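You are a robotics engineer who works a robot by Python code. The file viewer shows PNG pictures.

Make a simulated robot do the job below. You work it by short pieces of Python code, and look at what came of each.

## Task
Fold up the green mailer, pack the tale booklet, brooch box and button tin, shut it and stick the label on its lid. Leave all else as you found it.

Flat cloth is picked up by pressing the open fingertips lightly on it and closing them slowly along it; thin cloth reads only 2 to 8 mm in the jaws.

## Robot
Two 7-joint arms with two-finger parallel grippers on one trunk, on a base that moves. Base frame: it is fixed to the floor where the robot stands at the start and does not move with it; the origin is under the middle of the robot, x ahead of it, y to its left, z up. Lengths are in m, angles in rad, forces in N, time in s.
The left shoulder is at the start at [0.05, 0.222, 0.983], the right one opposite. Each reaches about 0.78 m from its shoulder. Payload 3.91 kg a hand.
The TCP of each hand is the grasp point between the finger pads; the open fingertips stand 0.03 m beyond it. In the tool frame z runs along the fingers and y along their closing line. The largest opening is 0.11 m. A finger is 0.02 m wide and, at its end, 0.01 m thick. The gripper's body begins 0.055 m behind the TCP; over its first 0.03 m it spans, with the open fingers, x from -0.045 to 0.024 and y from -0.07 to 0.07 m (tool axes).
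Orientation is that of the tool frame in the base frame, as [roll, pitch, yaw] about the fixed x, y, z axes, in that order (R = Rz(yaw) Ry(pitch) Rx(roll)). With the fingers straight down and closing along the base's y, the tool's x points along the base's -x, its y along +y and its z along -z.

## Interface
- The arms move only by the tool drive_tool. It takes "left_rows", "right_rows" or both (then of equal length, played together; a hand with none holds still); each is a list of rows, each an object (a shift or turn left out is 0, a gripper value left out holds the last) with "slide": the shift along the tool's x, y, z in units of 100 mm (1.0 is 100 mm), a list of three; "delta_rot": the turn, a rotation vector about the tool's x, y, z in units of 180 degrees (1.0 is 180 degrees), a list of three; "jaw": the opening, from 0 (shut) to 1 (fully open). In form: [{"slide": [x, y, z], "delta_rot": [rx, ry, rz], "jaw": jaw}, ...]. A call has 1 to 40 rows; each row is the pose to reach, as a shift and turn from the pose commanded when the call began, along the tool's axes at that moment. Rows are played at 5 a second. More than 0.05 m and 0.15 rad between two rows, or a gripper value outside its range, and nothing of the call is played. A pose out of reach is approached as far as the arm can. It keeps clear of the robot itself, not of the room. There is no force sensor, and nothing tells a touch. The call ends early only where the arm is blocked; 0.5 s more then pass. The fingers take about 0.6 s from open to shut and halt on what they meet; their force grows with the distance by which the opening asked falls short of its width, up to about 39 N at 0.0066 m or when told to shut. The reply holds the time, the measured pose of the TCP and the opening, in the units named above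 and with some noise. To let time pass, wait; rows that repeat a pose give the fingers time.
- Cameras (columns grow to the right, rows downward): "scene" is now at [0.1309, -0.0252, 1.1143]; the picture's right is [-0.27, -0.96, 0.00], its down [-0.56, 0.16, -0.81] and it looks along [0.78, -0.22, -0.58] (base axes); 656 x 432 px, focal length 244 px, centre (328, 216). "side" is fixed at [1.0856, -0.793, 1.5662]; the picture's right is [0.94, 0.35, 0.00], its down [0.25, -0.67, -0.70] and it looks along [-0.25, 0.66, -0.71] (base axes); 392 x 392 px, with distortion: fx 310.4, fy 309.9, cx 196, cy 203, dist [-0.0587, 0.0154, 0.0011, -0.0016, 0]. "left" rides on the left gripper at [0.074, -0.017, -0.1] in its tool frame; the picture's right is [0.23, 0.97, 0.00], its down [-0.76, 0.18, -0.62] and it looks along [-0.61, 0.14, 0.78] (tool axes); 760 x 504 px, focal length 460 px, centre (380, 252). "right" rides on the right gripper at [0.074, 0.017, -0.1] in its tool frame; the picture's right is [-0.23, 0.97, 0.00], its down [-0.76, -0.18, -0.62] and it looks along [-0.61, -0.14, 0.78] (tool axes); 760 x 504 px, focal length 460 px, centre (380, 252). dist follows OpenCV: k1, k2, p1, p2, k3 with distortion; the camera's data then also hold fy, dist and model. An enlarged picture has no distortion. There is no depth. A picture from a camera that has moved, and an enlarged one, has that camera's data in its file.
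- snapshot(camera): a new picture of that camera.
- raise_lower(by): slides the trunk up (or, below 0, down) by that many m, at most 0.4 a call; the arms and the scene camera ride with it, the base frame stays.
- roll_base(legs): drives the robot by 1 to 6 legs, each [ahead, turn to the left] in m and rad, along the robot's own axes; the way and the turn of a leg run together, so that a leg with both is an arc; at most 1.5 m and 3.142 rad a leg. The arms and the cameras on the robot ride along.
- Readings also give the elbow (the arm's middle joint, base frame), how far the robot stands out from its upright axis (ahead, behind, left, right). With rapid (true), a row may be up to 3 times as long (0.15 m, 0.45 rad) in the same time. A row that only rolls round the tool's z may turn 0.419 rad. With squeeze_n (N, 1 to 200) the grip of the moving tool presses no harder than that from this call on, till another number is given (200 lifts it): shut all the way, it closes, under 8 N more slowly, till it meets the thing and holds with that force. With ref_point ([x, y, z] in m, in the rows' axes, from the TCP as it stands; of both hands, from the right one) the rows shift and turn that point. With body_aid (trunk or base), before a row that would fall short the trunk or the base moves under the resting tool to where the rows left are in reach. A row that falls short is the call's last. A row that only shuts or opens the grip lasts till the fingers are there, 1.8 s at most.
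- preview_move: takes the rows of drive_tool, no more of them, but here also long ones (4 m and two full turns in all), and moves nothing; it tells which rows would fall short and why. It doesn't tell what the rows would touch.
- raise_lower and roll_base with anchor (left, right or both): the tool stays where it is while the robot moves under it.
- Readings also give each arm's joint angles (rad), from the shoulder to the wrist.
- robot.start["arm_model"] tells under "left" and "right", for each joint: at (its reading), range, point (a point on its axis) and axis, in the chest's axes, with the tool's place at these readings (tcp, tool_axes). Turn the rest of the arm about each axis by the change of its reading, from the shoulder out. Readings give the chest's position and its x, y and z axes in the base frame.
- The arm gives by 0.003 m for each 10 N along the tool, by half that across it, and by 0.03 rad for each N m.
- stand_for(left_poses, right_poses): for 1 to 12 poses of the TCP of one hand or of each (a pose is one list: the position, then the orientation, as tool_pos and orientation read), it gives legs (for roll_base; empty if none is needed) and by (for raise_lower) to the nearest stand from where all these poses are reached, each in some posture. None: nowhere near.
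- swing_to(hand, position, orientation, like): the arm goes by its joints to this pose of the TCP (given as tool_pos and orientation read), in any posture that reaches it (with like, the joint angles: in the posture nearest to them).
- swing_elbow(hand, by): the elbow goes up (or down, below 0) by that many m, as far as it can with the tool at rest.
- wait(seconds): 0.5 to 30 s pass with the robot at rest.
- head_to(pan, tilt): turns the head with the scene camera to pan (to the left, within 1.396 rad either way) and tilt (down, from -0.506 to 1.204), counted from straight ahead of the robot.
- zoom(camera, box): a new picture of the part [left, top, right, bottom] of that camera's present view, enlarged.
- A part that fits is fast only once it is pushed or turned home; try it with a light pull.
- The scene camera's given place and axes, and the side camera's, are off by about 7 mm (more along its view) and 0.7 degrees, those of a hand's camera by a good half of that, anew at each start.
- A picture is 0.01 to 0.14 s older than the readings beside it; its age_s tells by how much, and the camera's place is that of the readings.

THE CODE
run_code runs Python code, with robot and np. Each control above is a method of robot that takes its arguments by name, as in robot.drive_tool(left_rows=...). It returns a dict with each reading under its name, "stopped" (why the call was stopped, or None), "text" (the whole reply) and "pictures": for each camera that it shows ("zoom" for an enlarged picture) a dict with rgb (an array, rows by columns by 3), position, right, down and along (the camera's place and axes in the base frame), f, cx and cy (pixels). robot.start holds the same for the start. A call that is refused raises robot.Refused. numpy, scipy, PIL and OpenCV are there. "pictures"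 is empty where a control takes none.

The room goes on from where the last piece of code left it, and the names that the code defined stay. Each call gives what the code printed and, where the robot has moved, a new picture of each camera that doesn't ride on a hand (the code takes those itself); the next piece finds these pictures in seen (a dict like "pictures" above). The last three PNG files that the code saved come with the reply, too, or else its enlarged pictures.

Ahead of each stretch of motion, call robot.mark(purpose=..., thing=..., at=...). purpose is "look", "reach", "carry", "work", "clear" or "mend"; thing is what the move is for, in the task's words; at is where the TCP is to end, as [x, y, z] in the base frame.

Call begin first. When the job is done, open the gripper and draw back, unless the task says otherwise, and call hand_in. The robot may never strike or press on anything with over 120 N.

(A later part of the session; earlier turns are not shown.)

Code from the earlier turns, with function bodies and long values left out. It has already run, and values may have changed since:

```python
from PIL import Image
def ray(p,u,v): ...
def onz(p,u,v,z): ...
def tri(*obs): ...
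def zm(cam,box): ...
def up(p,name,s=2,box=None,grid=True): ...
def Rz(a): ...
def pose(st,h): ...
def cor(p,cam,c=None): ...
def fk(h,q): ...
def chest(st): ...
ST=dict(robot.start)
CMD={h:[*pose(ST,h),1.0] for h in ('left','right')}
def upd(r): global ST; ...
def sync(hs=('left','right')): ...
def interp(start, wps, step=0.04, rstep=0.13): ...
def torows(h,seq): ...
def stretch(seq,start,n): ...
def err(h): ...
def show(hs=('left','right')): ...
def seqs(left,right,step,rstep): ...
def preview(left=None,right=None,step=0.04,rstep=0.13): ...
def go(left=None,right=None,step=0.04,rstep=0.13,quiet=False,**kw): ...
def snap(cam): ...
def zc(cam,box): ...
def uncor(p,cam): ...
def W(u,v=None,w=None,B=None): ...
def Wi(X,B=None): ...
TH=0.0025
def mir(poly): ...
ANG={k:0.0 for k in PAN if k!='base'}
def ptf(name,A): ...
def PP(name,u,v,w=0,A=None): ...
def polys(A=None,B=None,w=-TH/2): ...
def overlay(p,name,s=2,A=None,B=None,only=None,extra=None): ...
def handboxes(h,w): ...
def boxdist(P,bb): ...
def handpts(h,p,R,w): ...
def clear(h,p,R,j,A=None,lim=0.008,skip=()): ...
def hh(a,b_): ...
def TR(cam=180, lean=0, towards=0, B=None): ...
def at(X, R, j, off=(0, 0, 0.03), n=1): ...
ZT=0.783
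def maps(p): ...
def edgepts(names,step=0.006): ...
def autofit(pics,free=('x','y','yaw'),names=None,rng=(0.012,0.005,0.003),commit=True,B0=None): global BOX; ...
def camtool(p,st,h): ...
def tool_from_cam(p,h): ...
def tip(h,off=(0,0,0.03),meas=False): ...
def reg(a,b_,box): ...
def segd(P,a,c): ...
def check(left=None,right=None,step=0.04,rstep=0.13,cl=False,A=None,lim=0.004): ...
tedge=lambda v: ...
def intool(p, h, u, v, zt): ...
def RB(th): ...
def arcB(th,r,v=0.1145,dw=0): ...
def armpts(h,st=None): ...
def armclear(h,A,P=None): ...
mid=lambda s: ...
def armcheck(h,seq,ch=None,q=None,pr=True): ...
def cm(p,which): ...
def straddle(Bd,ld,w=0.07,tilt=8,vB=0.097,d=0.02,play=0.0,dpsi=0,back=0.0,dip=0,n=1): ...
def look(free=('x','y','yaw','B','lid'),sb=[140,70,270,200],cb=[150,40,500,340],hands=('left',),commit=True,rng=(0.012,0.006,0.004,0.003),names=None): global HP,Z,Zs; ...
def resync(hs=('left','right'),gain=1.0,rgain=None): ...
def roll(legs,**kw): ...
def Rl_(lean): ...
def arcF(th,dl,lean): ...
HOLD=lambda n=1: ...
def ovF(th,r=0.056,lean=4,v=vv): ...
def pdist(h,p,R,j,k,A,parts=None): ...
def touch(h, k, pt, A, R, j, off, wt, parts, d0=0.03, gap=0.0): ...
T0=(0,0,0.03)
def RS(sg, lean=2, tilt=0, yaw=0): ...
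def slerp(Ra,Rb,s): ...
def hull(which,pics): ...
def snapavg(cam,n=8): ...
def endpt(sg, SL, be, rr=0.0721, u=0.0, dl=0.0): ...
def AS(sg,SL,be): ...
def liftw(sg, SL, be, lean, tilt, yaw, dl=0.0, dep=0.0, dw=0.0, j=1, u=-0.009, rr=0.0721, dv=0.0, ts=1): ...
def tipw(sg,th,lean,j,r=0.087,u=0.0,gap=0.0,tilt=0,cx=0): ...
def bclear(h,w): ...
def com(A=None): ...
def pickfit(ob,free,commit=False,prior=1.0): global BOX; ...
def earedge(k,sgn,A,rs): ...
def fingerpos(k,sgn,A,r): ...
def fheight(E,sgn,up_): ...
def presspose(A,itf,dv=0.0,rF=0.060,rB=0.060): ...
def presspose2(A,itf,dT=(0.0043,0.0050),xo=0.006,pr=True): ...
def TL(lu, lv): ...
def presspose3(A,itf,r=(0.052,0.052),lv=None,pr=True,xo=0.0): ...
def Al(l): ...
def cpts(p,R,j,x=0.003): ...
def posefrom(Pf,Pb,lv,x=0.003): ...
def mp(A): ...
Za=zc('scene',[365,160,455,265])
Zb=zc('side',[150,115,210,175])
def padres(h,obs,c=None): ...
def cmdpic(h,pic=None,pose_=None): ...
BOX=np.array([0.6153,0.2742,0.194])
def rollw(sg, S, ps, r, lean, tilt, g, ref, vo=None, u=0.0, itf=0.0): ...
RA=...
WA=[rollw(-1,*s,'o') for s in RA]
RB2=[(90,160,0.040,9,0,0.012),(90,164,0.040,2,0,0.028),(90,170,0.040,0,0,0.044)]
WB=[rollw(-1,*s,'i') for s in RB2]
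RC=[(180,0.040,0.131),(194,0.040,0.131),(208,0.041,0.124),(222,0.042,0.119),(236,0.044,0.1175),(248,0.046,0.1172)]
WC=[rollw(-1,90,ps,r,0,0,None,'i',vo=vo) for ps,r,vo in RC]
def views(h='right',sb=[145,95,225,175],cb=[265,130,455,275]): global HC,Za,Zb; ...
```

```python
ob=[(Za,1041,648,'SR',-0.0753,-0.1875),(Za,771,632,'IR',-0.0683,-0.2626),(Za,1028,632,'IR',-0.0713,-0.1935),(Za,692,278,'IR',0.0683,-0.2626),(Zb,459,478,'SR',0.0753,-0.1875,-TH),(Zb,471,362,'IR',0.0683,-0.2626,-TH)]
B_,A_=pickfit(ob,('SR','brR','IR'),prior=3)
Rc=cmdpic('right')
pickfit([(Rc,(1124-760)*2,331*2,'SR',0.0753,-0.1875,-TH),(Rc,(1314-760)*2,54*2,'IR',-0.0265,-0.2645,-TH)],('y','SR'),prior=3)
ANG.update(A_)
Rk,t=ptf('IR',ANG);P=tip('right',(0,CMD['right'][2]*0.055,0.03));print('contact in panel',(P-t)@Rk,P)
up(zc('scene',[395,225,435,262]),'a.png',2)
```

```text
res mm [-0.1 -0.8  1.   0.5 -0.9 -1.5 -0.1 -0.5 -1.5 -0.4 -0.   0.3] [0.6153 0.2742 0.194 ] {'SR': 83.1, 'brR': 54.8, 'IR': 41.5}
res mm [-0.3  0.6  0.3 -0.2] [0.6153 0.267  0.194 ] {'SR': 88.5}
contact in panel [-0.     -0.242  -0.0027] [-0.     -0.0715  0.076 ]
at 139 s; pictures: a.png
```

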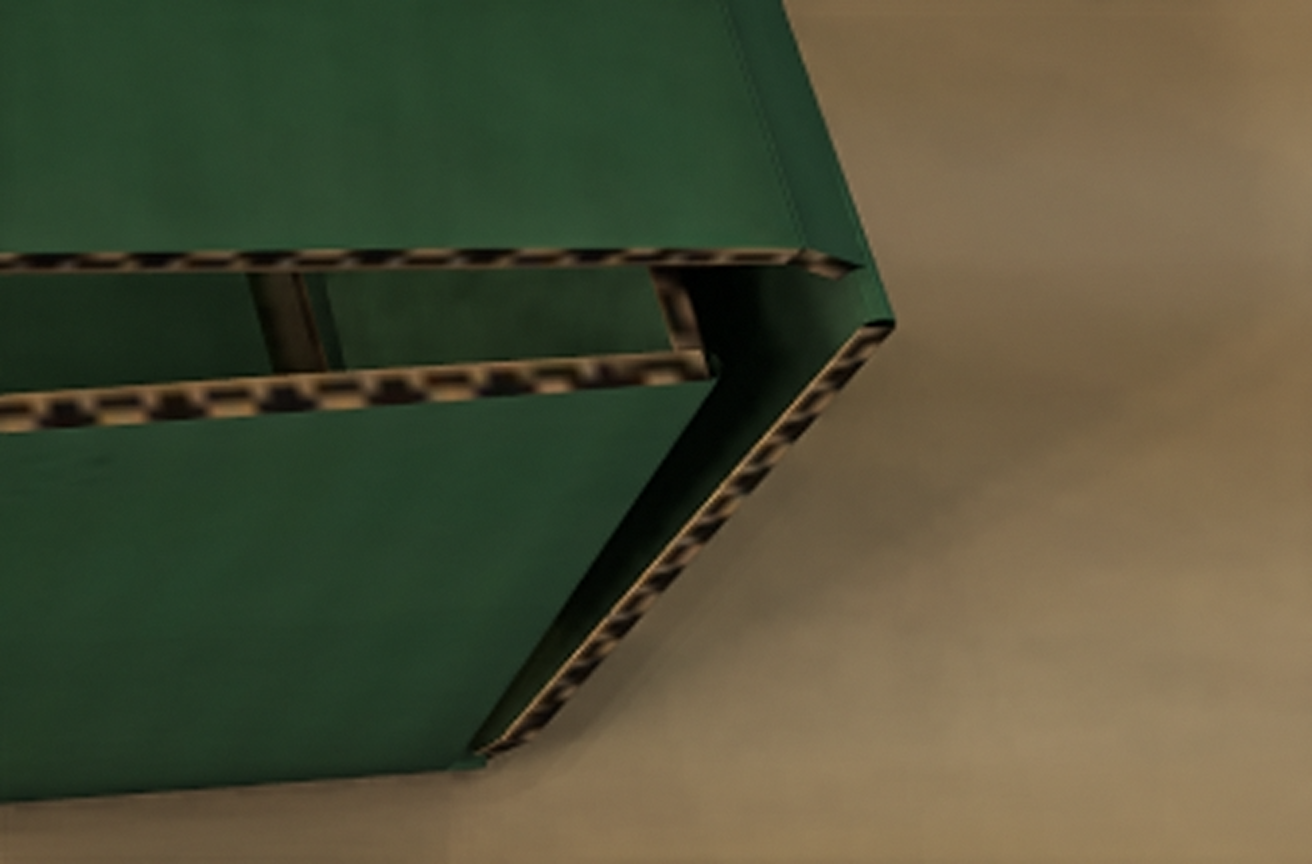

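```python
RC=[(86,192,0.048,0.1315),(88.5,205,0.048,0.125),(90,219,0.048,0.119),(90,233,0.048,0.1172),(90,245,0.049,0.1168),(90,253,0.050,0.1166)]
WC=[rollw(-1,S,ps,r,0,0,None,'i',vo=vo) for S,ps,r,vo in RC]
print([round(w[2]*0.11,4) for w,A in WC],CMD['right'][2]*0.11)
go(None,[w for w,A in WC]);show(['left'])
ANG.update(AS(-1,90,162))
views()
```

```text
[np.float64(0.0625), np.float64(0.0565), np.float64(0.0468), np.float64(0.0371), np.float64(0.0288), np.float64(0.0226)] 0.05954264068711931
right pos [0.6355 0.1729 0.846 ] err mm [-0.1  2.   9. ] deg [ 0.3 -0.2 -0.3] w 0.0216 q [ 1.9   0.57 -2.18  1.98 -1.47  1.07 -1.91] elbow [ 0.576 -0.078  1.17 ]
left pos [0.5925 0.3852 0.8746] err mm [ 0.8 -0.1  8.3] deg [-0.2 -0.5 -0.4] w 0.0236 q [ 1.36  0.62 -1.45  1.97  1.52 -1.57 -0.14] elbow [0.492 0.667 1.043]
at 141 s; pictures: scene, side, a.png, b.png, c.png
```

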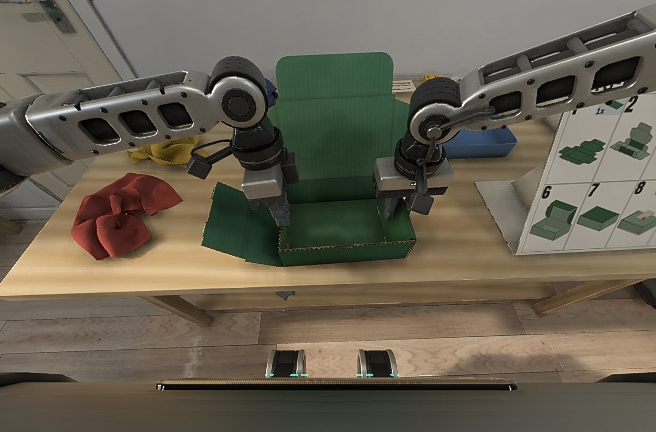

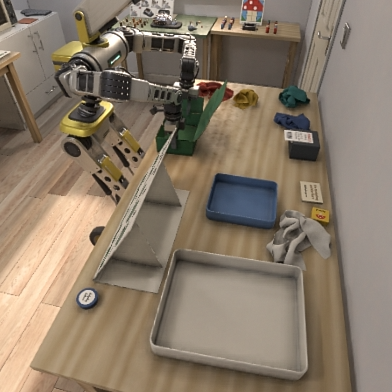

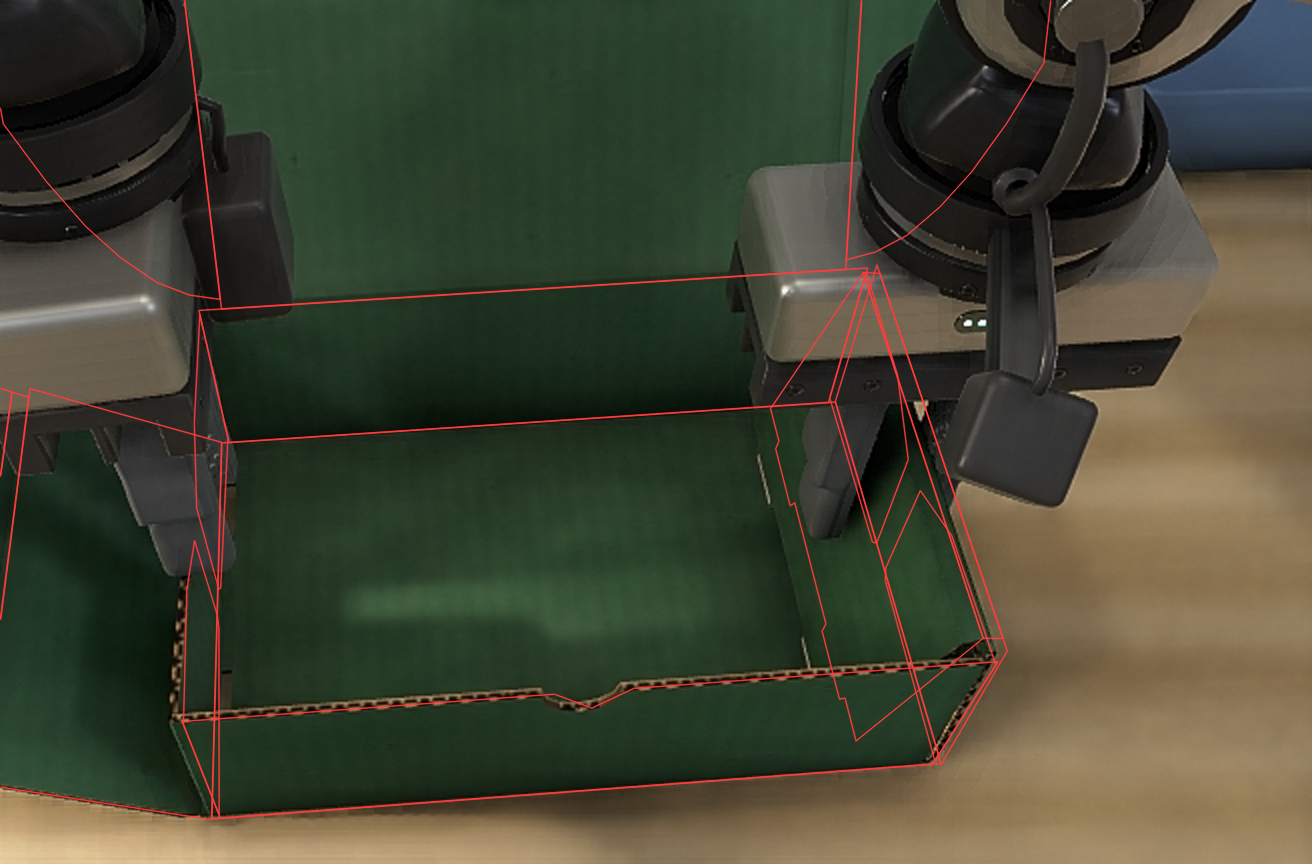

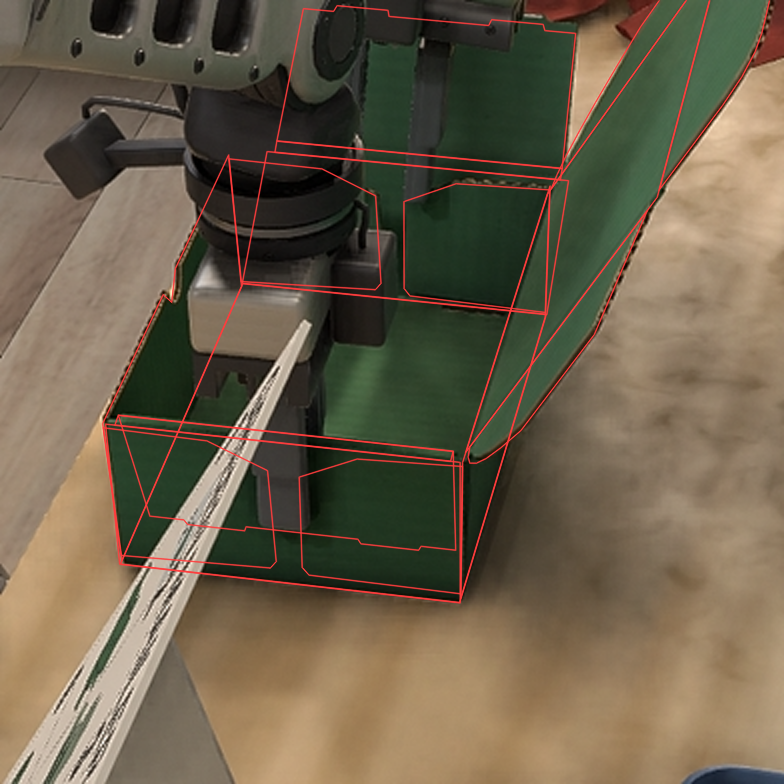

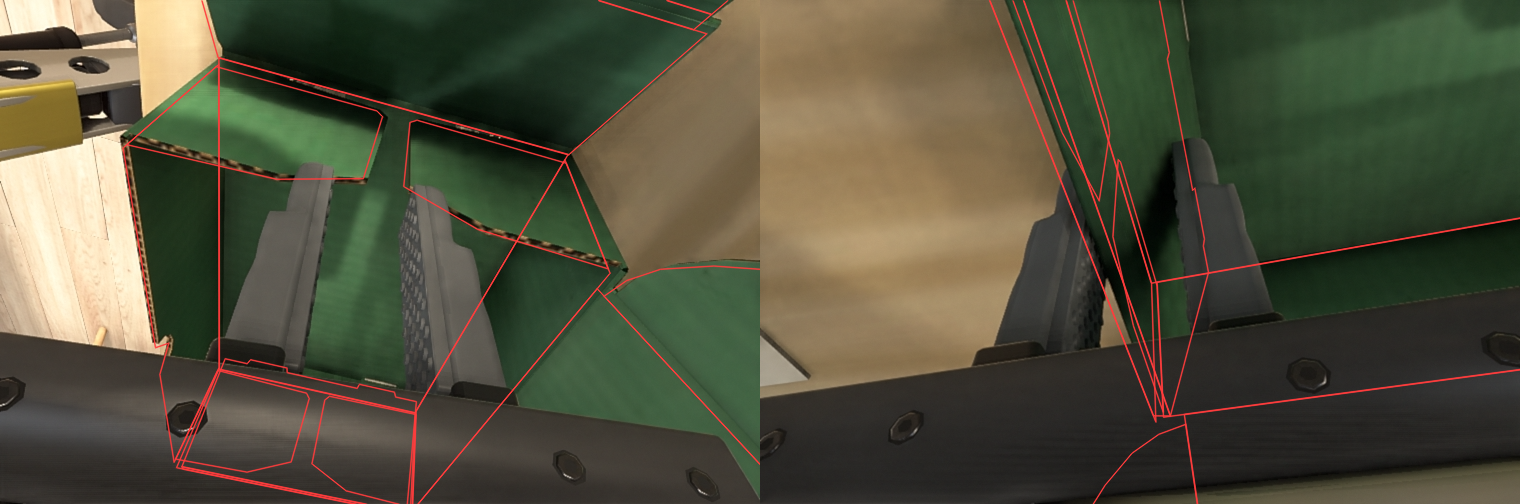

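```python
up(zc('scene',[365,200,425,262]),'a.png',2);up(zc('right',[240,0,560,250]),'b.png',2);up(zc('left',[230,340,480,420]),'c.png',2)
print(ST['text'][-900:])
```

```text
clock: 140.8
left_tool_pos: [0.5925, 0.3852, 0.8746]
left_orientation: [-3.052, 0.078, 1.772]
left_grip_width: 0.0236
left_joint angles: [1.361, 0.621, -1.449, 1.974, 1.515, -1.574, -0.145]
left_elbow: [0.4916, 0.6671, 1.0431]
right_tool_pos: [0.6355, 0.1729, 0.846]
right_orientation: [3.138, 0.005, -2.953]
right_grip_width: 0.0216
right_joint angles: [1.899, 0.567, -2.178, 1.983, -1.471, 1.073, -1.909]
right_elbow: [0.576, -0.0775, 1.1705]
right joints allow a turn about the tool's z of: [4.887, -1.047]
trunk travel left (down, up): [-0.337, 0.146]
robot x, y, heading: [0.2361, 0.257, 0.12]
stands out: [0.433, 0.293, 0.44, 0.438]
chest position: [0.2356, 0.255, 1.0963]
chest axes: [[0.9933, 0.1156, 0.0023], [-0.1156, 0.9933, -0.0002], [-0.0023, -0.0001, 1.0]]
head pan, tilt: [0.002, 0.949]
at 141 s; pictures: a.png, b.png, c.png
```

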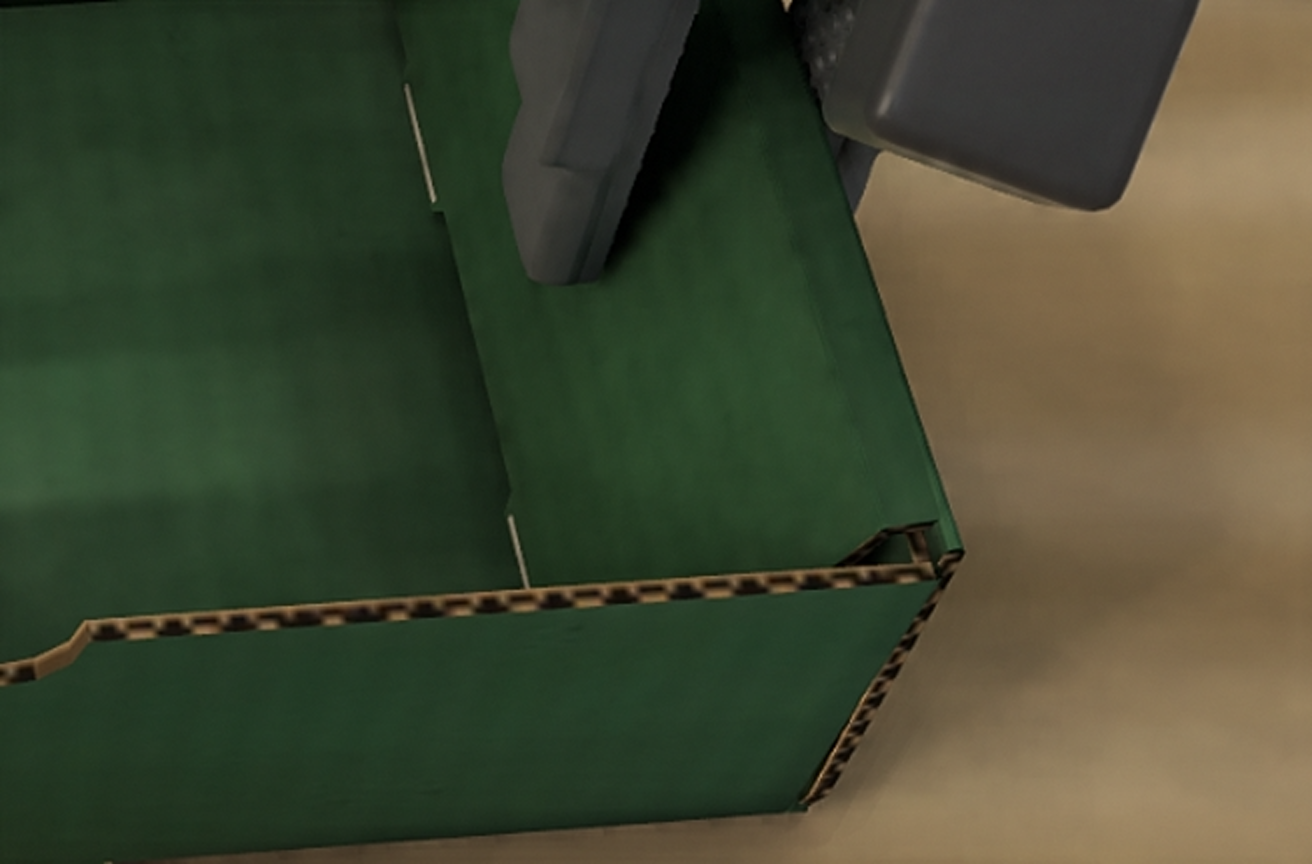

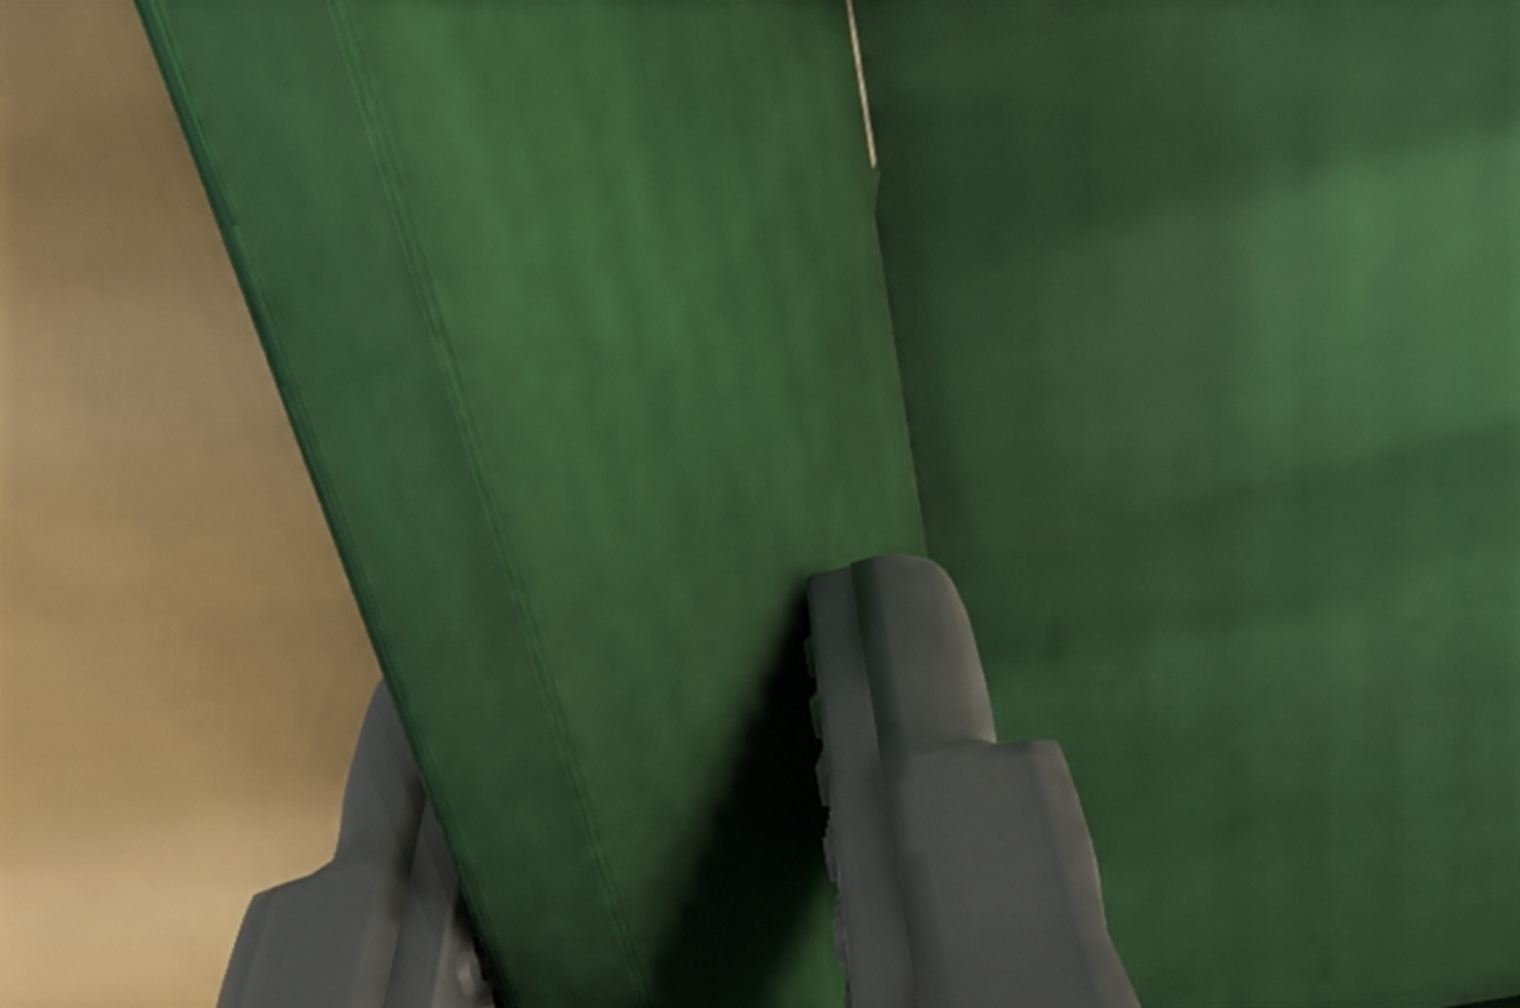

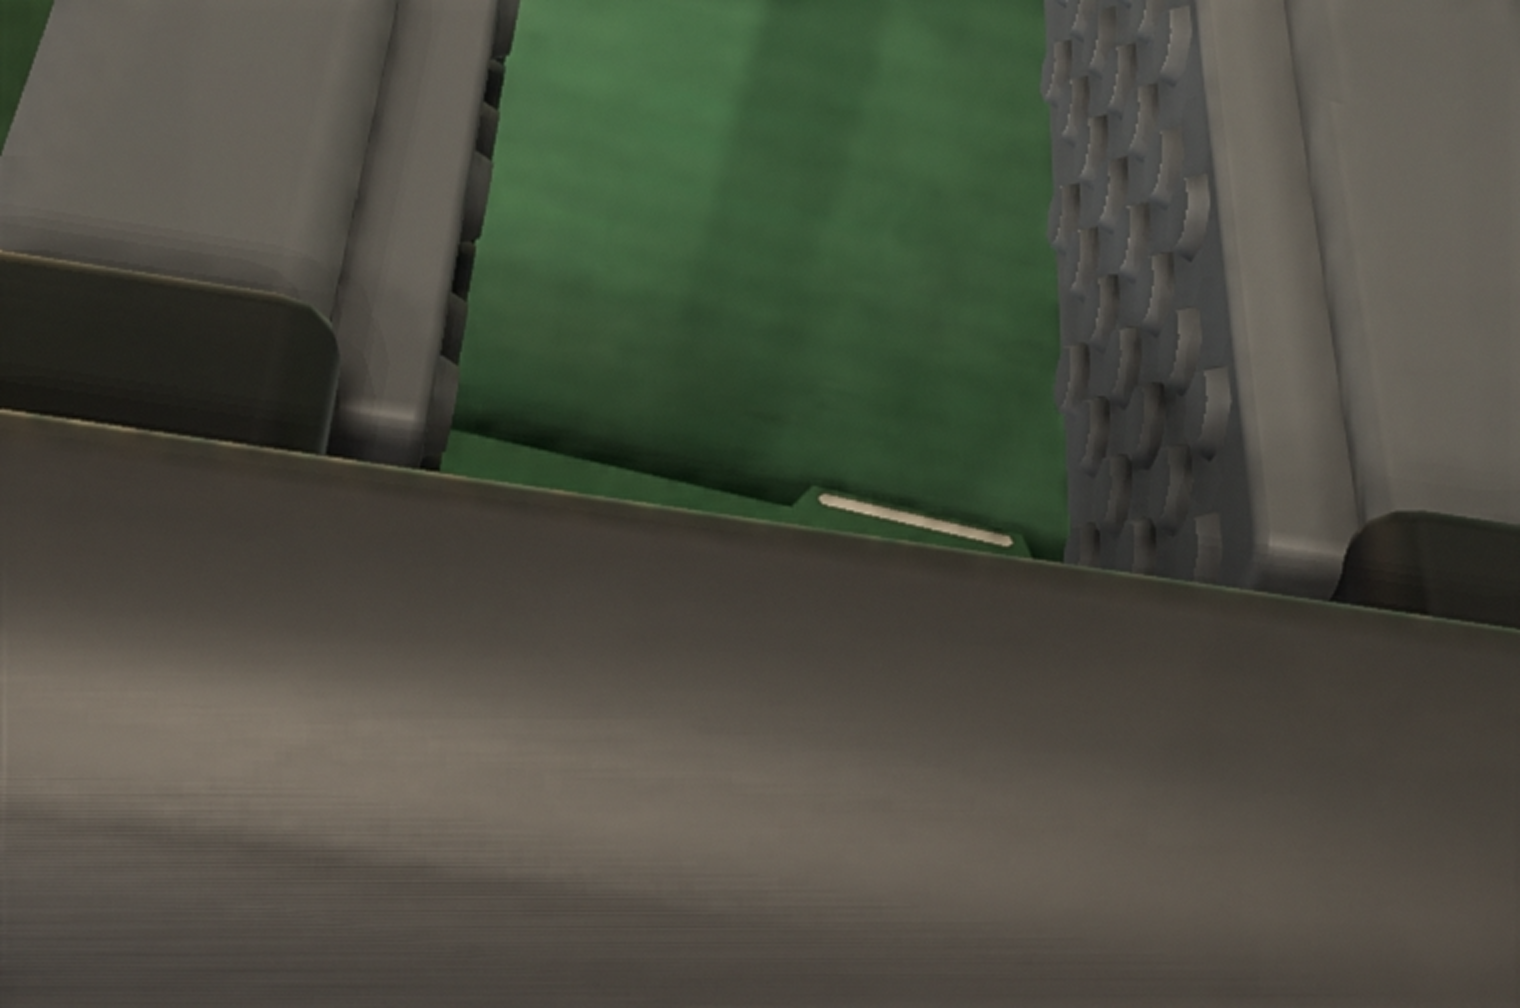

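```python
Zc=zc('scene',[365,200,425,262]);Zl=zc('left',[230,340,480,420]);Zr_=zc('right',[240,0,560,250])
ob=[(Zc,407,80,'IR',0.0517,-0.2657,-TH),(Zc,433,210,'IR',0.026,-0.2657,-TH),(Zc,507,512,'IR',-0.026,-0.2657,-TH),(Zc,886,528,'IR',-0.0713,-0.1935,-TH),(Zc,938,520,'brR',-0.0713,-0.1875,-TH),(Zc,957,552,'SR',-0.0753,-0.1875),(Zc,806,809,'SR',-0.0753,-0.1157,-TH),(Zc,934,571,'F',-0.145,-0.113),
(Zb,461,463,'SR',0.0753,-0.1875,-TH),(Zb,106,422,'SR',-0.0753,-0.1875,-TH)]
B_,A_=pickfit(ob,('x','y','SR','brR','IR','F'),prior=2)
print('tab tip',PP('IR',0.04,-0.2657,-TH,A_),PP('IR',0.04,-0.2657,0,A_),'hinge',PP('IR',0,-0.1935,-TH/2,A_))
p,R=pose(ST,'right');g=ST['right_grip_width']
Pi=Wi(p+R@np.array([0,g/2,0.03]),B_);Po=Wi(p+R@np.array([0,-g/2,0.03]),B_);Rk,t=ptf('IR',A_);print('inner',Pi,(Pi-t)@Rk,'outer',Po)
print('left cam tab',Wi(onz(Zl,815/2,487/2,ZT),B_),Wi(onz(Zl,1022/2,535/2,ZT),B_),'scene',Wi(onz(Zc,433/2,210/2,ZT),B_))
print(Wi(tri([Zl,Zc],[(815/2,487/2),(433/2,210/2)]),B_) if True else '')
overlay(Zc,'a.png',2,A=A_,B=B_)
```

```text
res mm [-0.6  0.   0.4  0.5  0.1 -0.8  0.1 -0.2  1.2 -0.6 -0.1 -0.3  0.6  0.7 -0.6  0.2 -0.2 -2.   0.2 -0.8] [0.6143 0.2786 0.194 ] {'SR': 89.5, 'brR': 98.6, 'IR': 62.4, 'F': 88.2}
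tab tip [ 0.04   -0.0852  0.002 ] [ 0.04   -0.0876  0.0012] hinge [ 0.     -0.1103  0.0697]
inner [ 0.0006 -0.0969  0.033 ] [ 0.0006 -0.2325 -0.0018] outer [ 0.0005 -0.1185  0.033 ]
left cam tab [ 0.0267 -0.088   0.    ] [ 0.0517 -0.0883  0.    ] scene [ 0.028  -0.0855  0.    ]
Traceback (most recent call last):
  File "code138", line 10, in <module>
    print(Wi(tri([Zl,Zc],[(815/2,487/2),(433/2,210/2)]),B_) if True else '')
             ~~~^^^^^^^^^^^^^^^^^^^^^^^^^^^^^^^^^^^^^^^
  File "code5", line 14, in tri
    for p,u,v in obs:
        ^^^^^
ValueError: not enough values to unpack (expected 3, got 2)
at 141 s; pictures: 460_zoom.png, 461_zoom.png, 462_zoom.png
```

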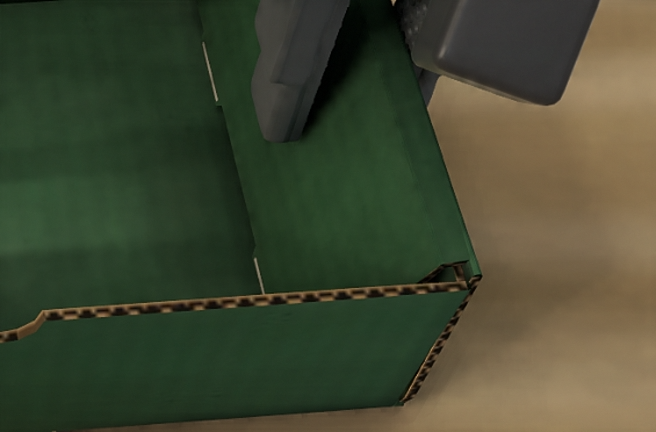

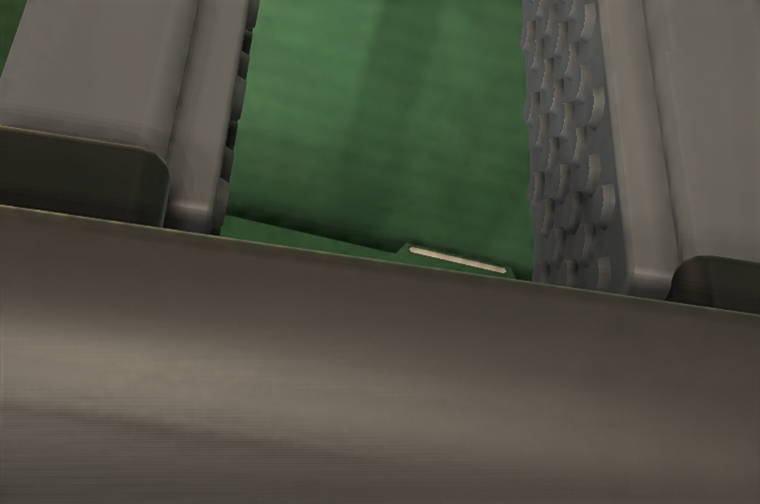

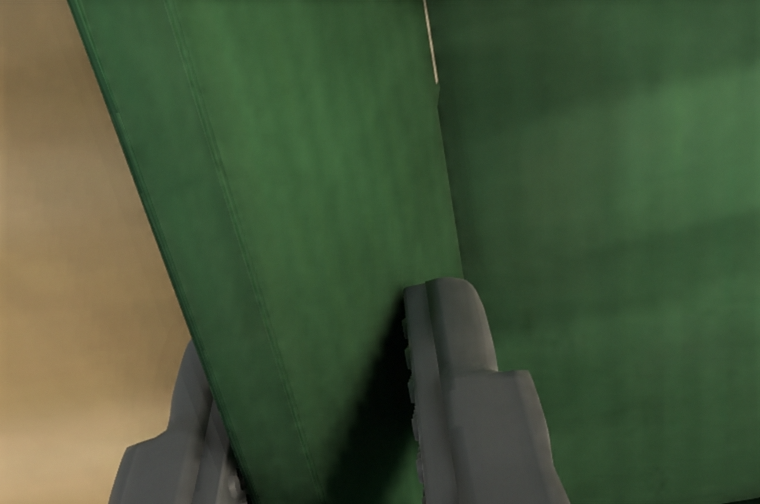

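```python
raw=zm('right',[240,0,560,250]);rw=robot.snapshot(camera='right')['pictures']['right'];t,Rm=tool_from_cam(rw,'right')
Zq=cor(raw,'right');Zq['position']=Zq['position']+Rm@np.array([0.0004,0.002,0])
def rel(u,v,w): X=onz(Zq,u/2,v/2,ZT+w);return ((X-t)@Rm*1000).round(1)
print('tool tip w',t[2]-0.03-ZT,'half gap',ST['right_grip_width']/2)
for nm,pts,w in (('wall top outer edge',[(137,0),(385,680),(497,1008)],0.071),('inner crease',[(338,0),(505,550),(648,1008)],0.0705),('panel end',[(875,215),(925,550)],0.004),('tab tip',[(851,0),(878,178)],0.001)):
    print(nm,[rel(*q,w).tolist() for q in pts])
for q in [(807,580),(925,558)]: 
    r=ray(Zq,q[0]/2,q[1]/2);r=r[1] if isinstance(r,tuple) else r;O=(Zq['position']-t)@Rm;d=r@Rm;print('finger',((O+d*(0.03-O[2])/d[2])*1000).round(1))
up(zc('side',[162,135,192,165]),'a.png',2)
```

```text
tool tip w 0.031589252014303515 half gap 0.0108
wall top outer edge [[60.1, -9.4, -9.8], [27.5, -9.6, -9.6], [5.0, -10.2, -9.5]]
inner crease [[58.2, -1.3, -9.3], [32.9, -1.5, -9.1], [2.6, -1.4, -8.9]]
panel end [[25.6, 21.6, 57.5], [-3.4, 21.3, 57.7]]
tab tip [[40.4, 22.4, 60.4], [27.5, 22.3, 60.5]]
finger [ 9.3 11.6 30. ]
finger [ 9.1 20.3 30. ]
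at 141 s; pictures: a.png
```

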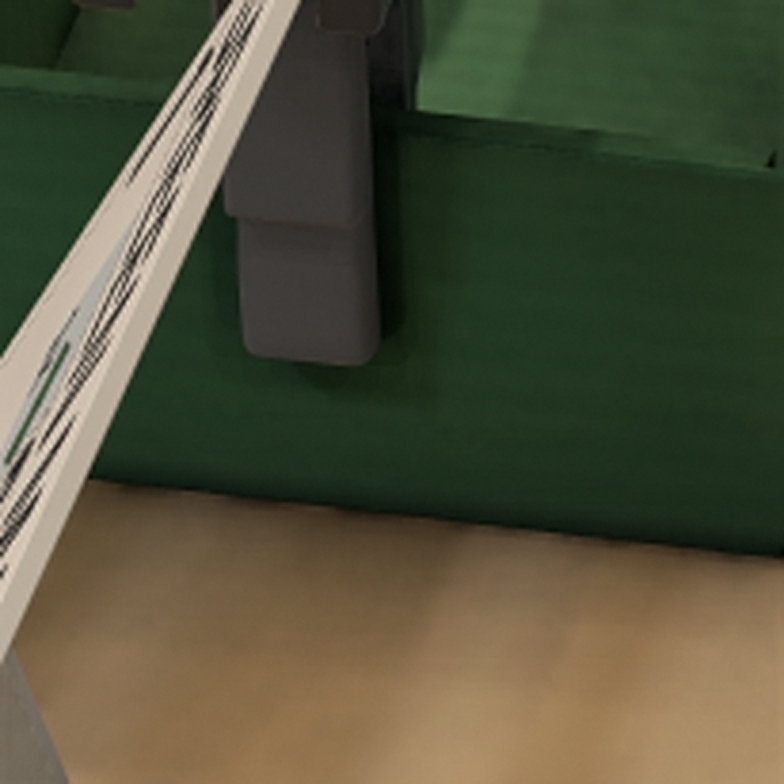

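```python
BOX=np.array([0.6146,0.2786,0.194]);ANG.update(SR=89.5,brR=98.6,IR=62.4)
print(tip('right'))
R0r=RS(-1,0);g0=CMD['right'][2]
wr=[at(W(0,-0.1105,0.033),R0r,g0,T0),at(W(0,-0.112,0.0335),R0r,g0,T0),at(W(0,-0.1135,0.034),R0r,0.017/0.11,T0),at(W(0,-0.1135,0.034),R0r,0.011/0.11,T0),at(W(0,-0.1135,0.034),R0r,0.004/0.11,T0)]
go(None,wr);show(['left'])
ANG.update(AS(-1,90,180))
views()
up(zc('scene',[365,200,425,262]),'a.png',2)
```

```text
[-0.0002 -0.1097  0.024 ]
right pos [0.6358 0.1682 0.8482] err mm [-0.7  1.   1.2] deg [ 1.1  0.5 -0.3] w 0.0156 q [ 1.9   0.6  -2.17  1.99 -1.46  1.07 -1.93] elbow [ 0.572 -0.083  1.168]
left pos [0.5928 0.3852 0.8744] err mm [ 1.1 -0.1  8.1] deg [-0.  -0.3 -0.4] w 0.0235 q [ 1.36  0.62 -1.45  1.98  1.52 -1.58 -0.14] elbow [0.492 0.667 1.043]
at 143 s; pictures: scene, side, b.png, c.png, a.png
```

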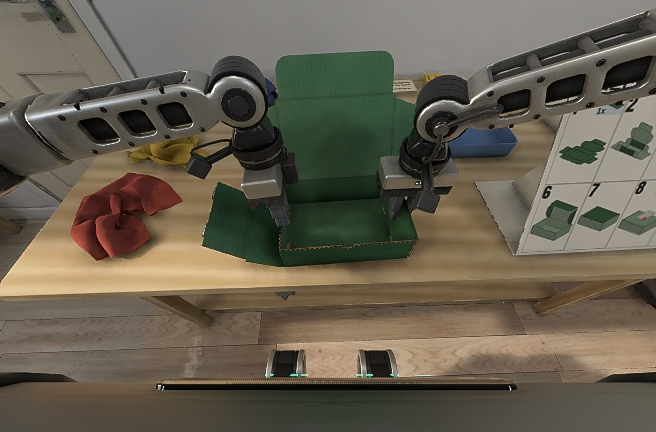

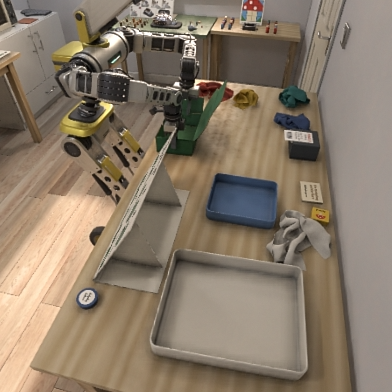

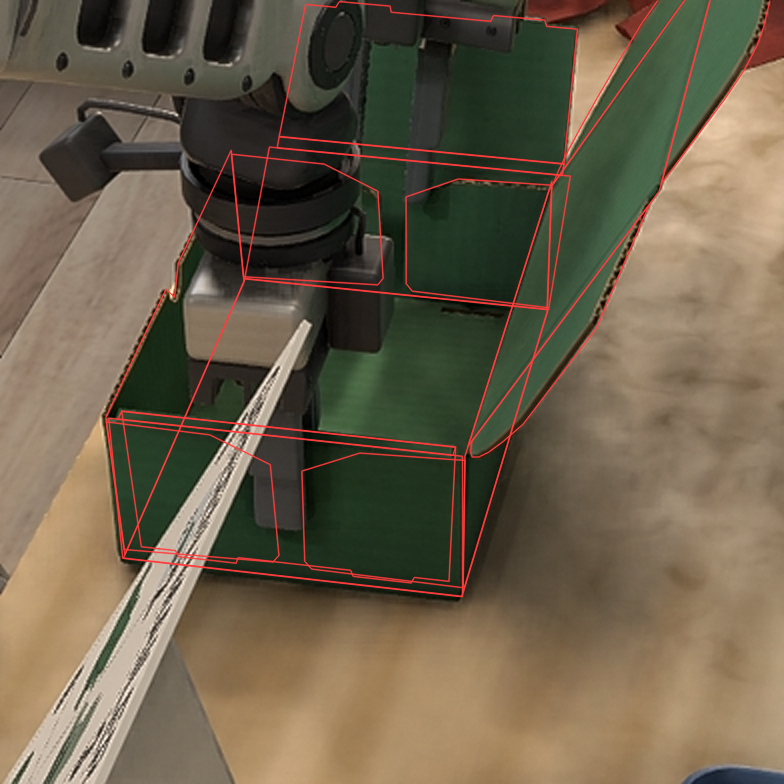

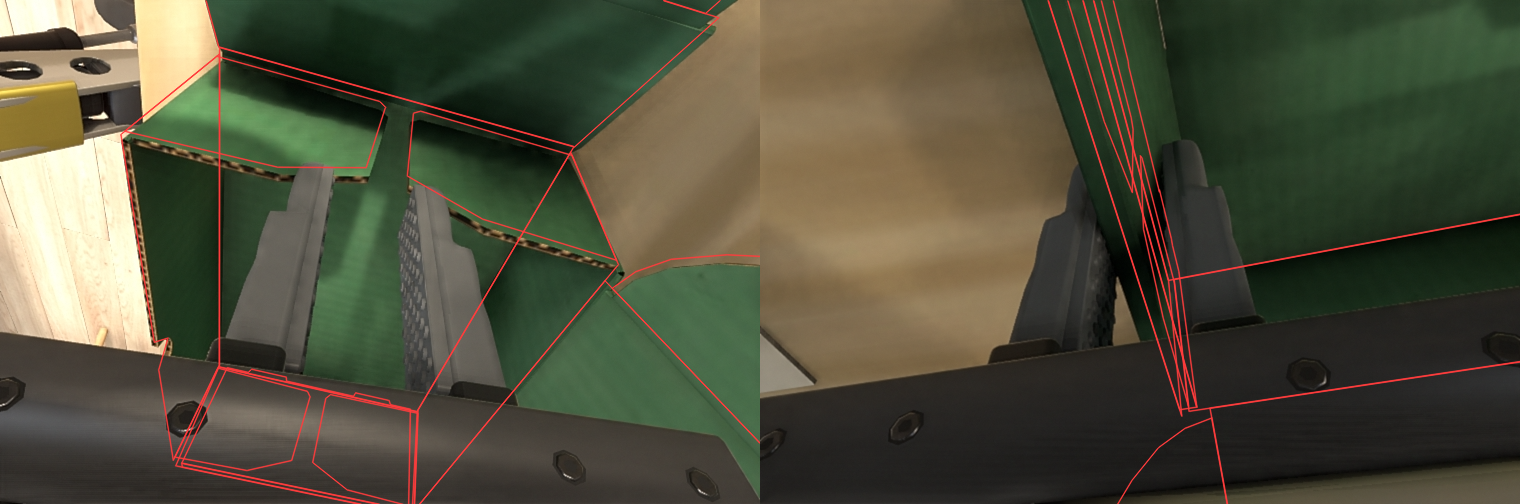

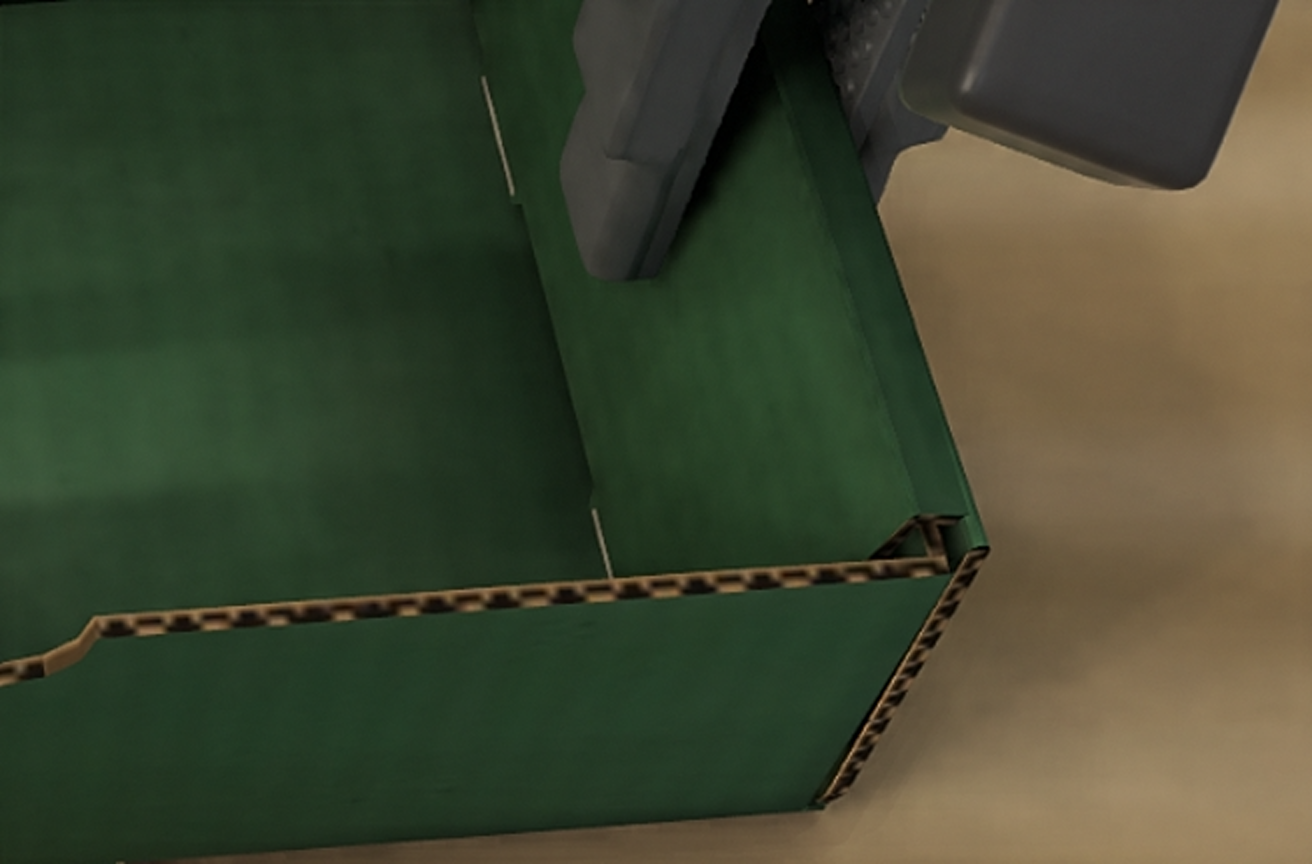

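```python
Zc=zc('scene',[365,200,425,262]);ANG.update(SR=89.5,brR=90,IR=78)
ob=[(Zc,484,73,'IR',0.0517,-0.2657,-TH),(Zc,513,204,'IR',0.026,-0.2657,-TH),(Zc,591,506,'IR',-0.026,-0.2657,-TH),(Zc,914,515,'IR',-0.0713,-0.1935,-TH),(Zc,966,514,'brR',-0.0713,-0.1875,-TH),(Zc,982,549,'SR',-0.0753,-0.1875),(Zc,822,807,'SR',-0.0753,-0.1157,-TH),(Zc,951,566,'F',-0.145,-0.113),
(Zb,462,463,'SR',0.0753,-0.1875,-TH),(Zb,105,422,'SR',-0.0753,-0.1875,-TH)]
B_,A_=pickfit(ob,('x','y','SR','brR','IR','F'),prior=2)
print('tab tip',PP('IR',0.04,-0.2657,-TH,A_),PP('IR',0.04,-0.2657,0,A_),'hinge',PP('IR',0,-0.1935,-TH/2,A_))
p,R=pose(ST,'right');g=ST['right_grip_width']
Pi=Wi(p+R@np.array([0,g/2,0.03]),B_);Po=Wi(p+R@np.array([0,-g/2,0.03]),B_);Rk,t=ptf('IR',A_);print('inner',Pi,(Pi-t)@Rk,'outer',Po)
up(zc('right',[240,0,560,250]),'b.png',2);up(zc('scene',[400,228,422,250]),'a.png',2)
```

```text
res mm [-0.6  0.4  0.3  0.6  0.1 -0.7 -0.2  0.   0.8 -0.3 -0.5 -0.4  0.6  0.5 -0.5  0.1 -0.4 -0.4  0.6  0.7] [0.6154 0.2765 0.194 ] {'SR': 89.2, 'brR': 80.2, 'IR': 89.3, 'F': 88.4}
tab tip [ 0.04   -0.0954  0.0011] [ 0.04   -0.0979  0.0006] hinge [ 0.     -0.1108  0.0716]
inner [-0.001  -0.1018  0.0354] [-0.001  -0.2308 -0.003 ] outer [-0.0011 -0.1174  0.035 ]
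at 143 s; pictures: b.png, a.png
```

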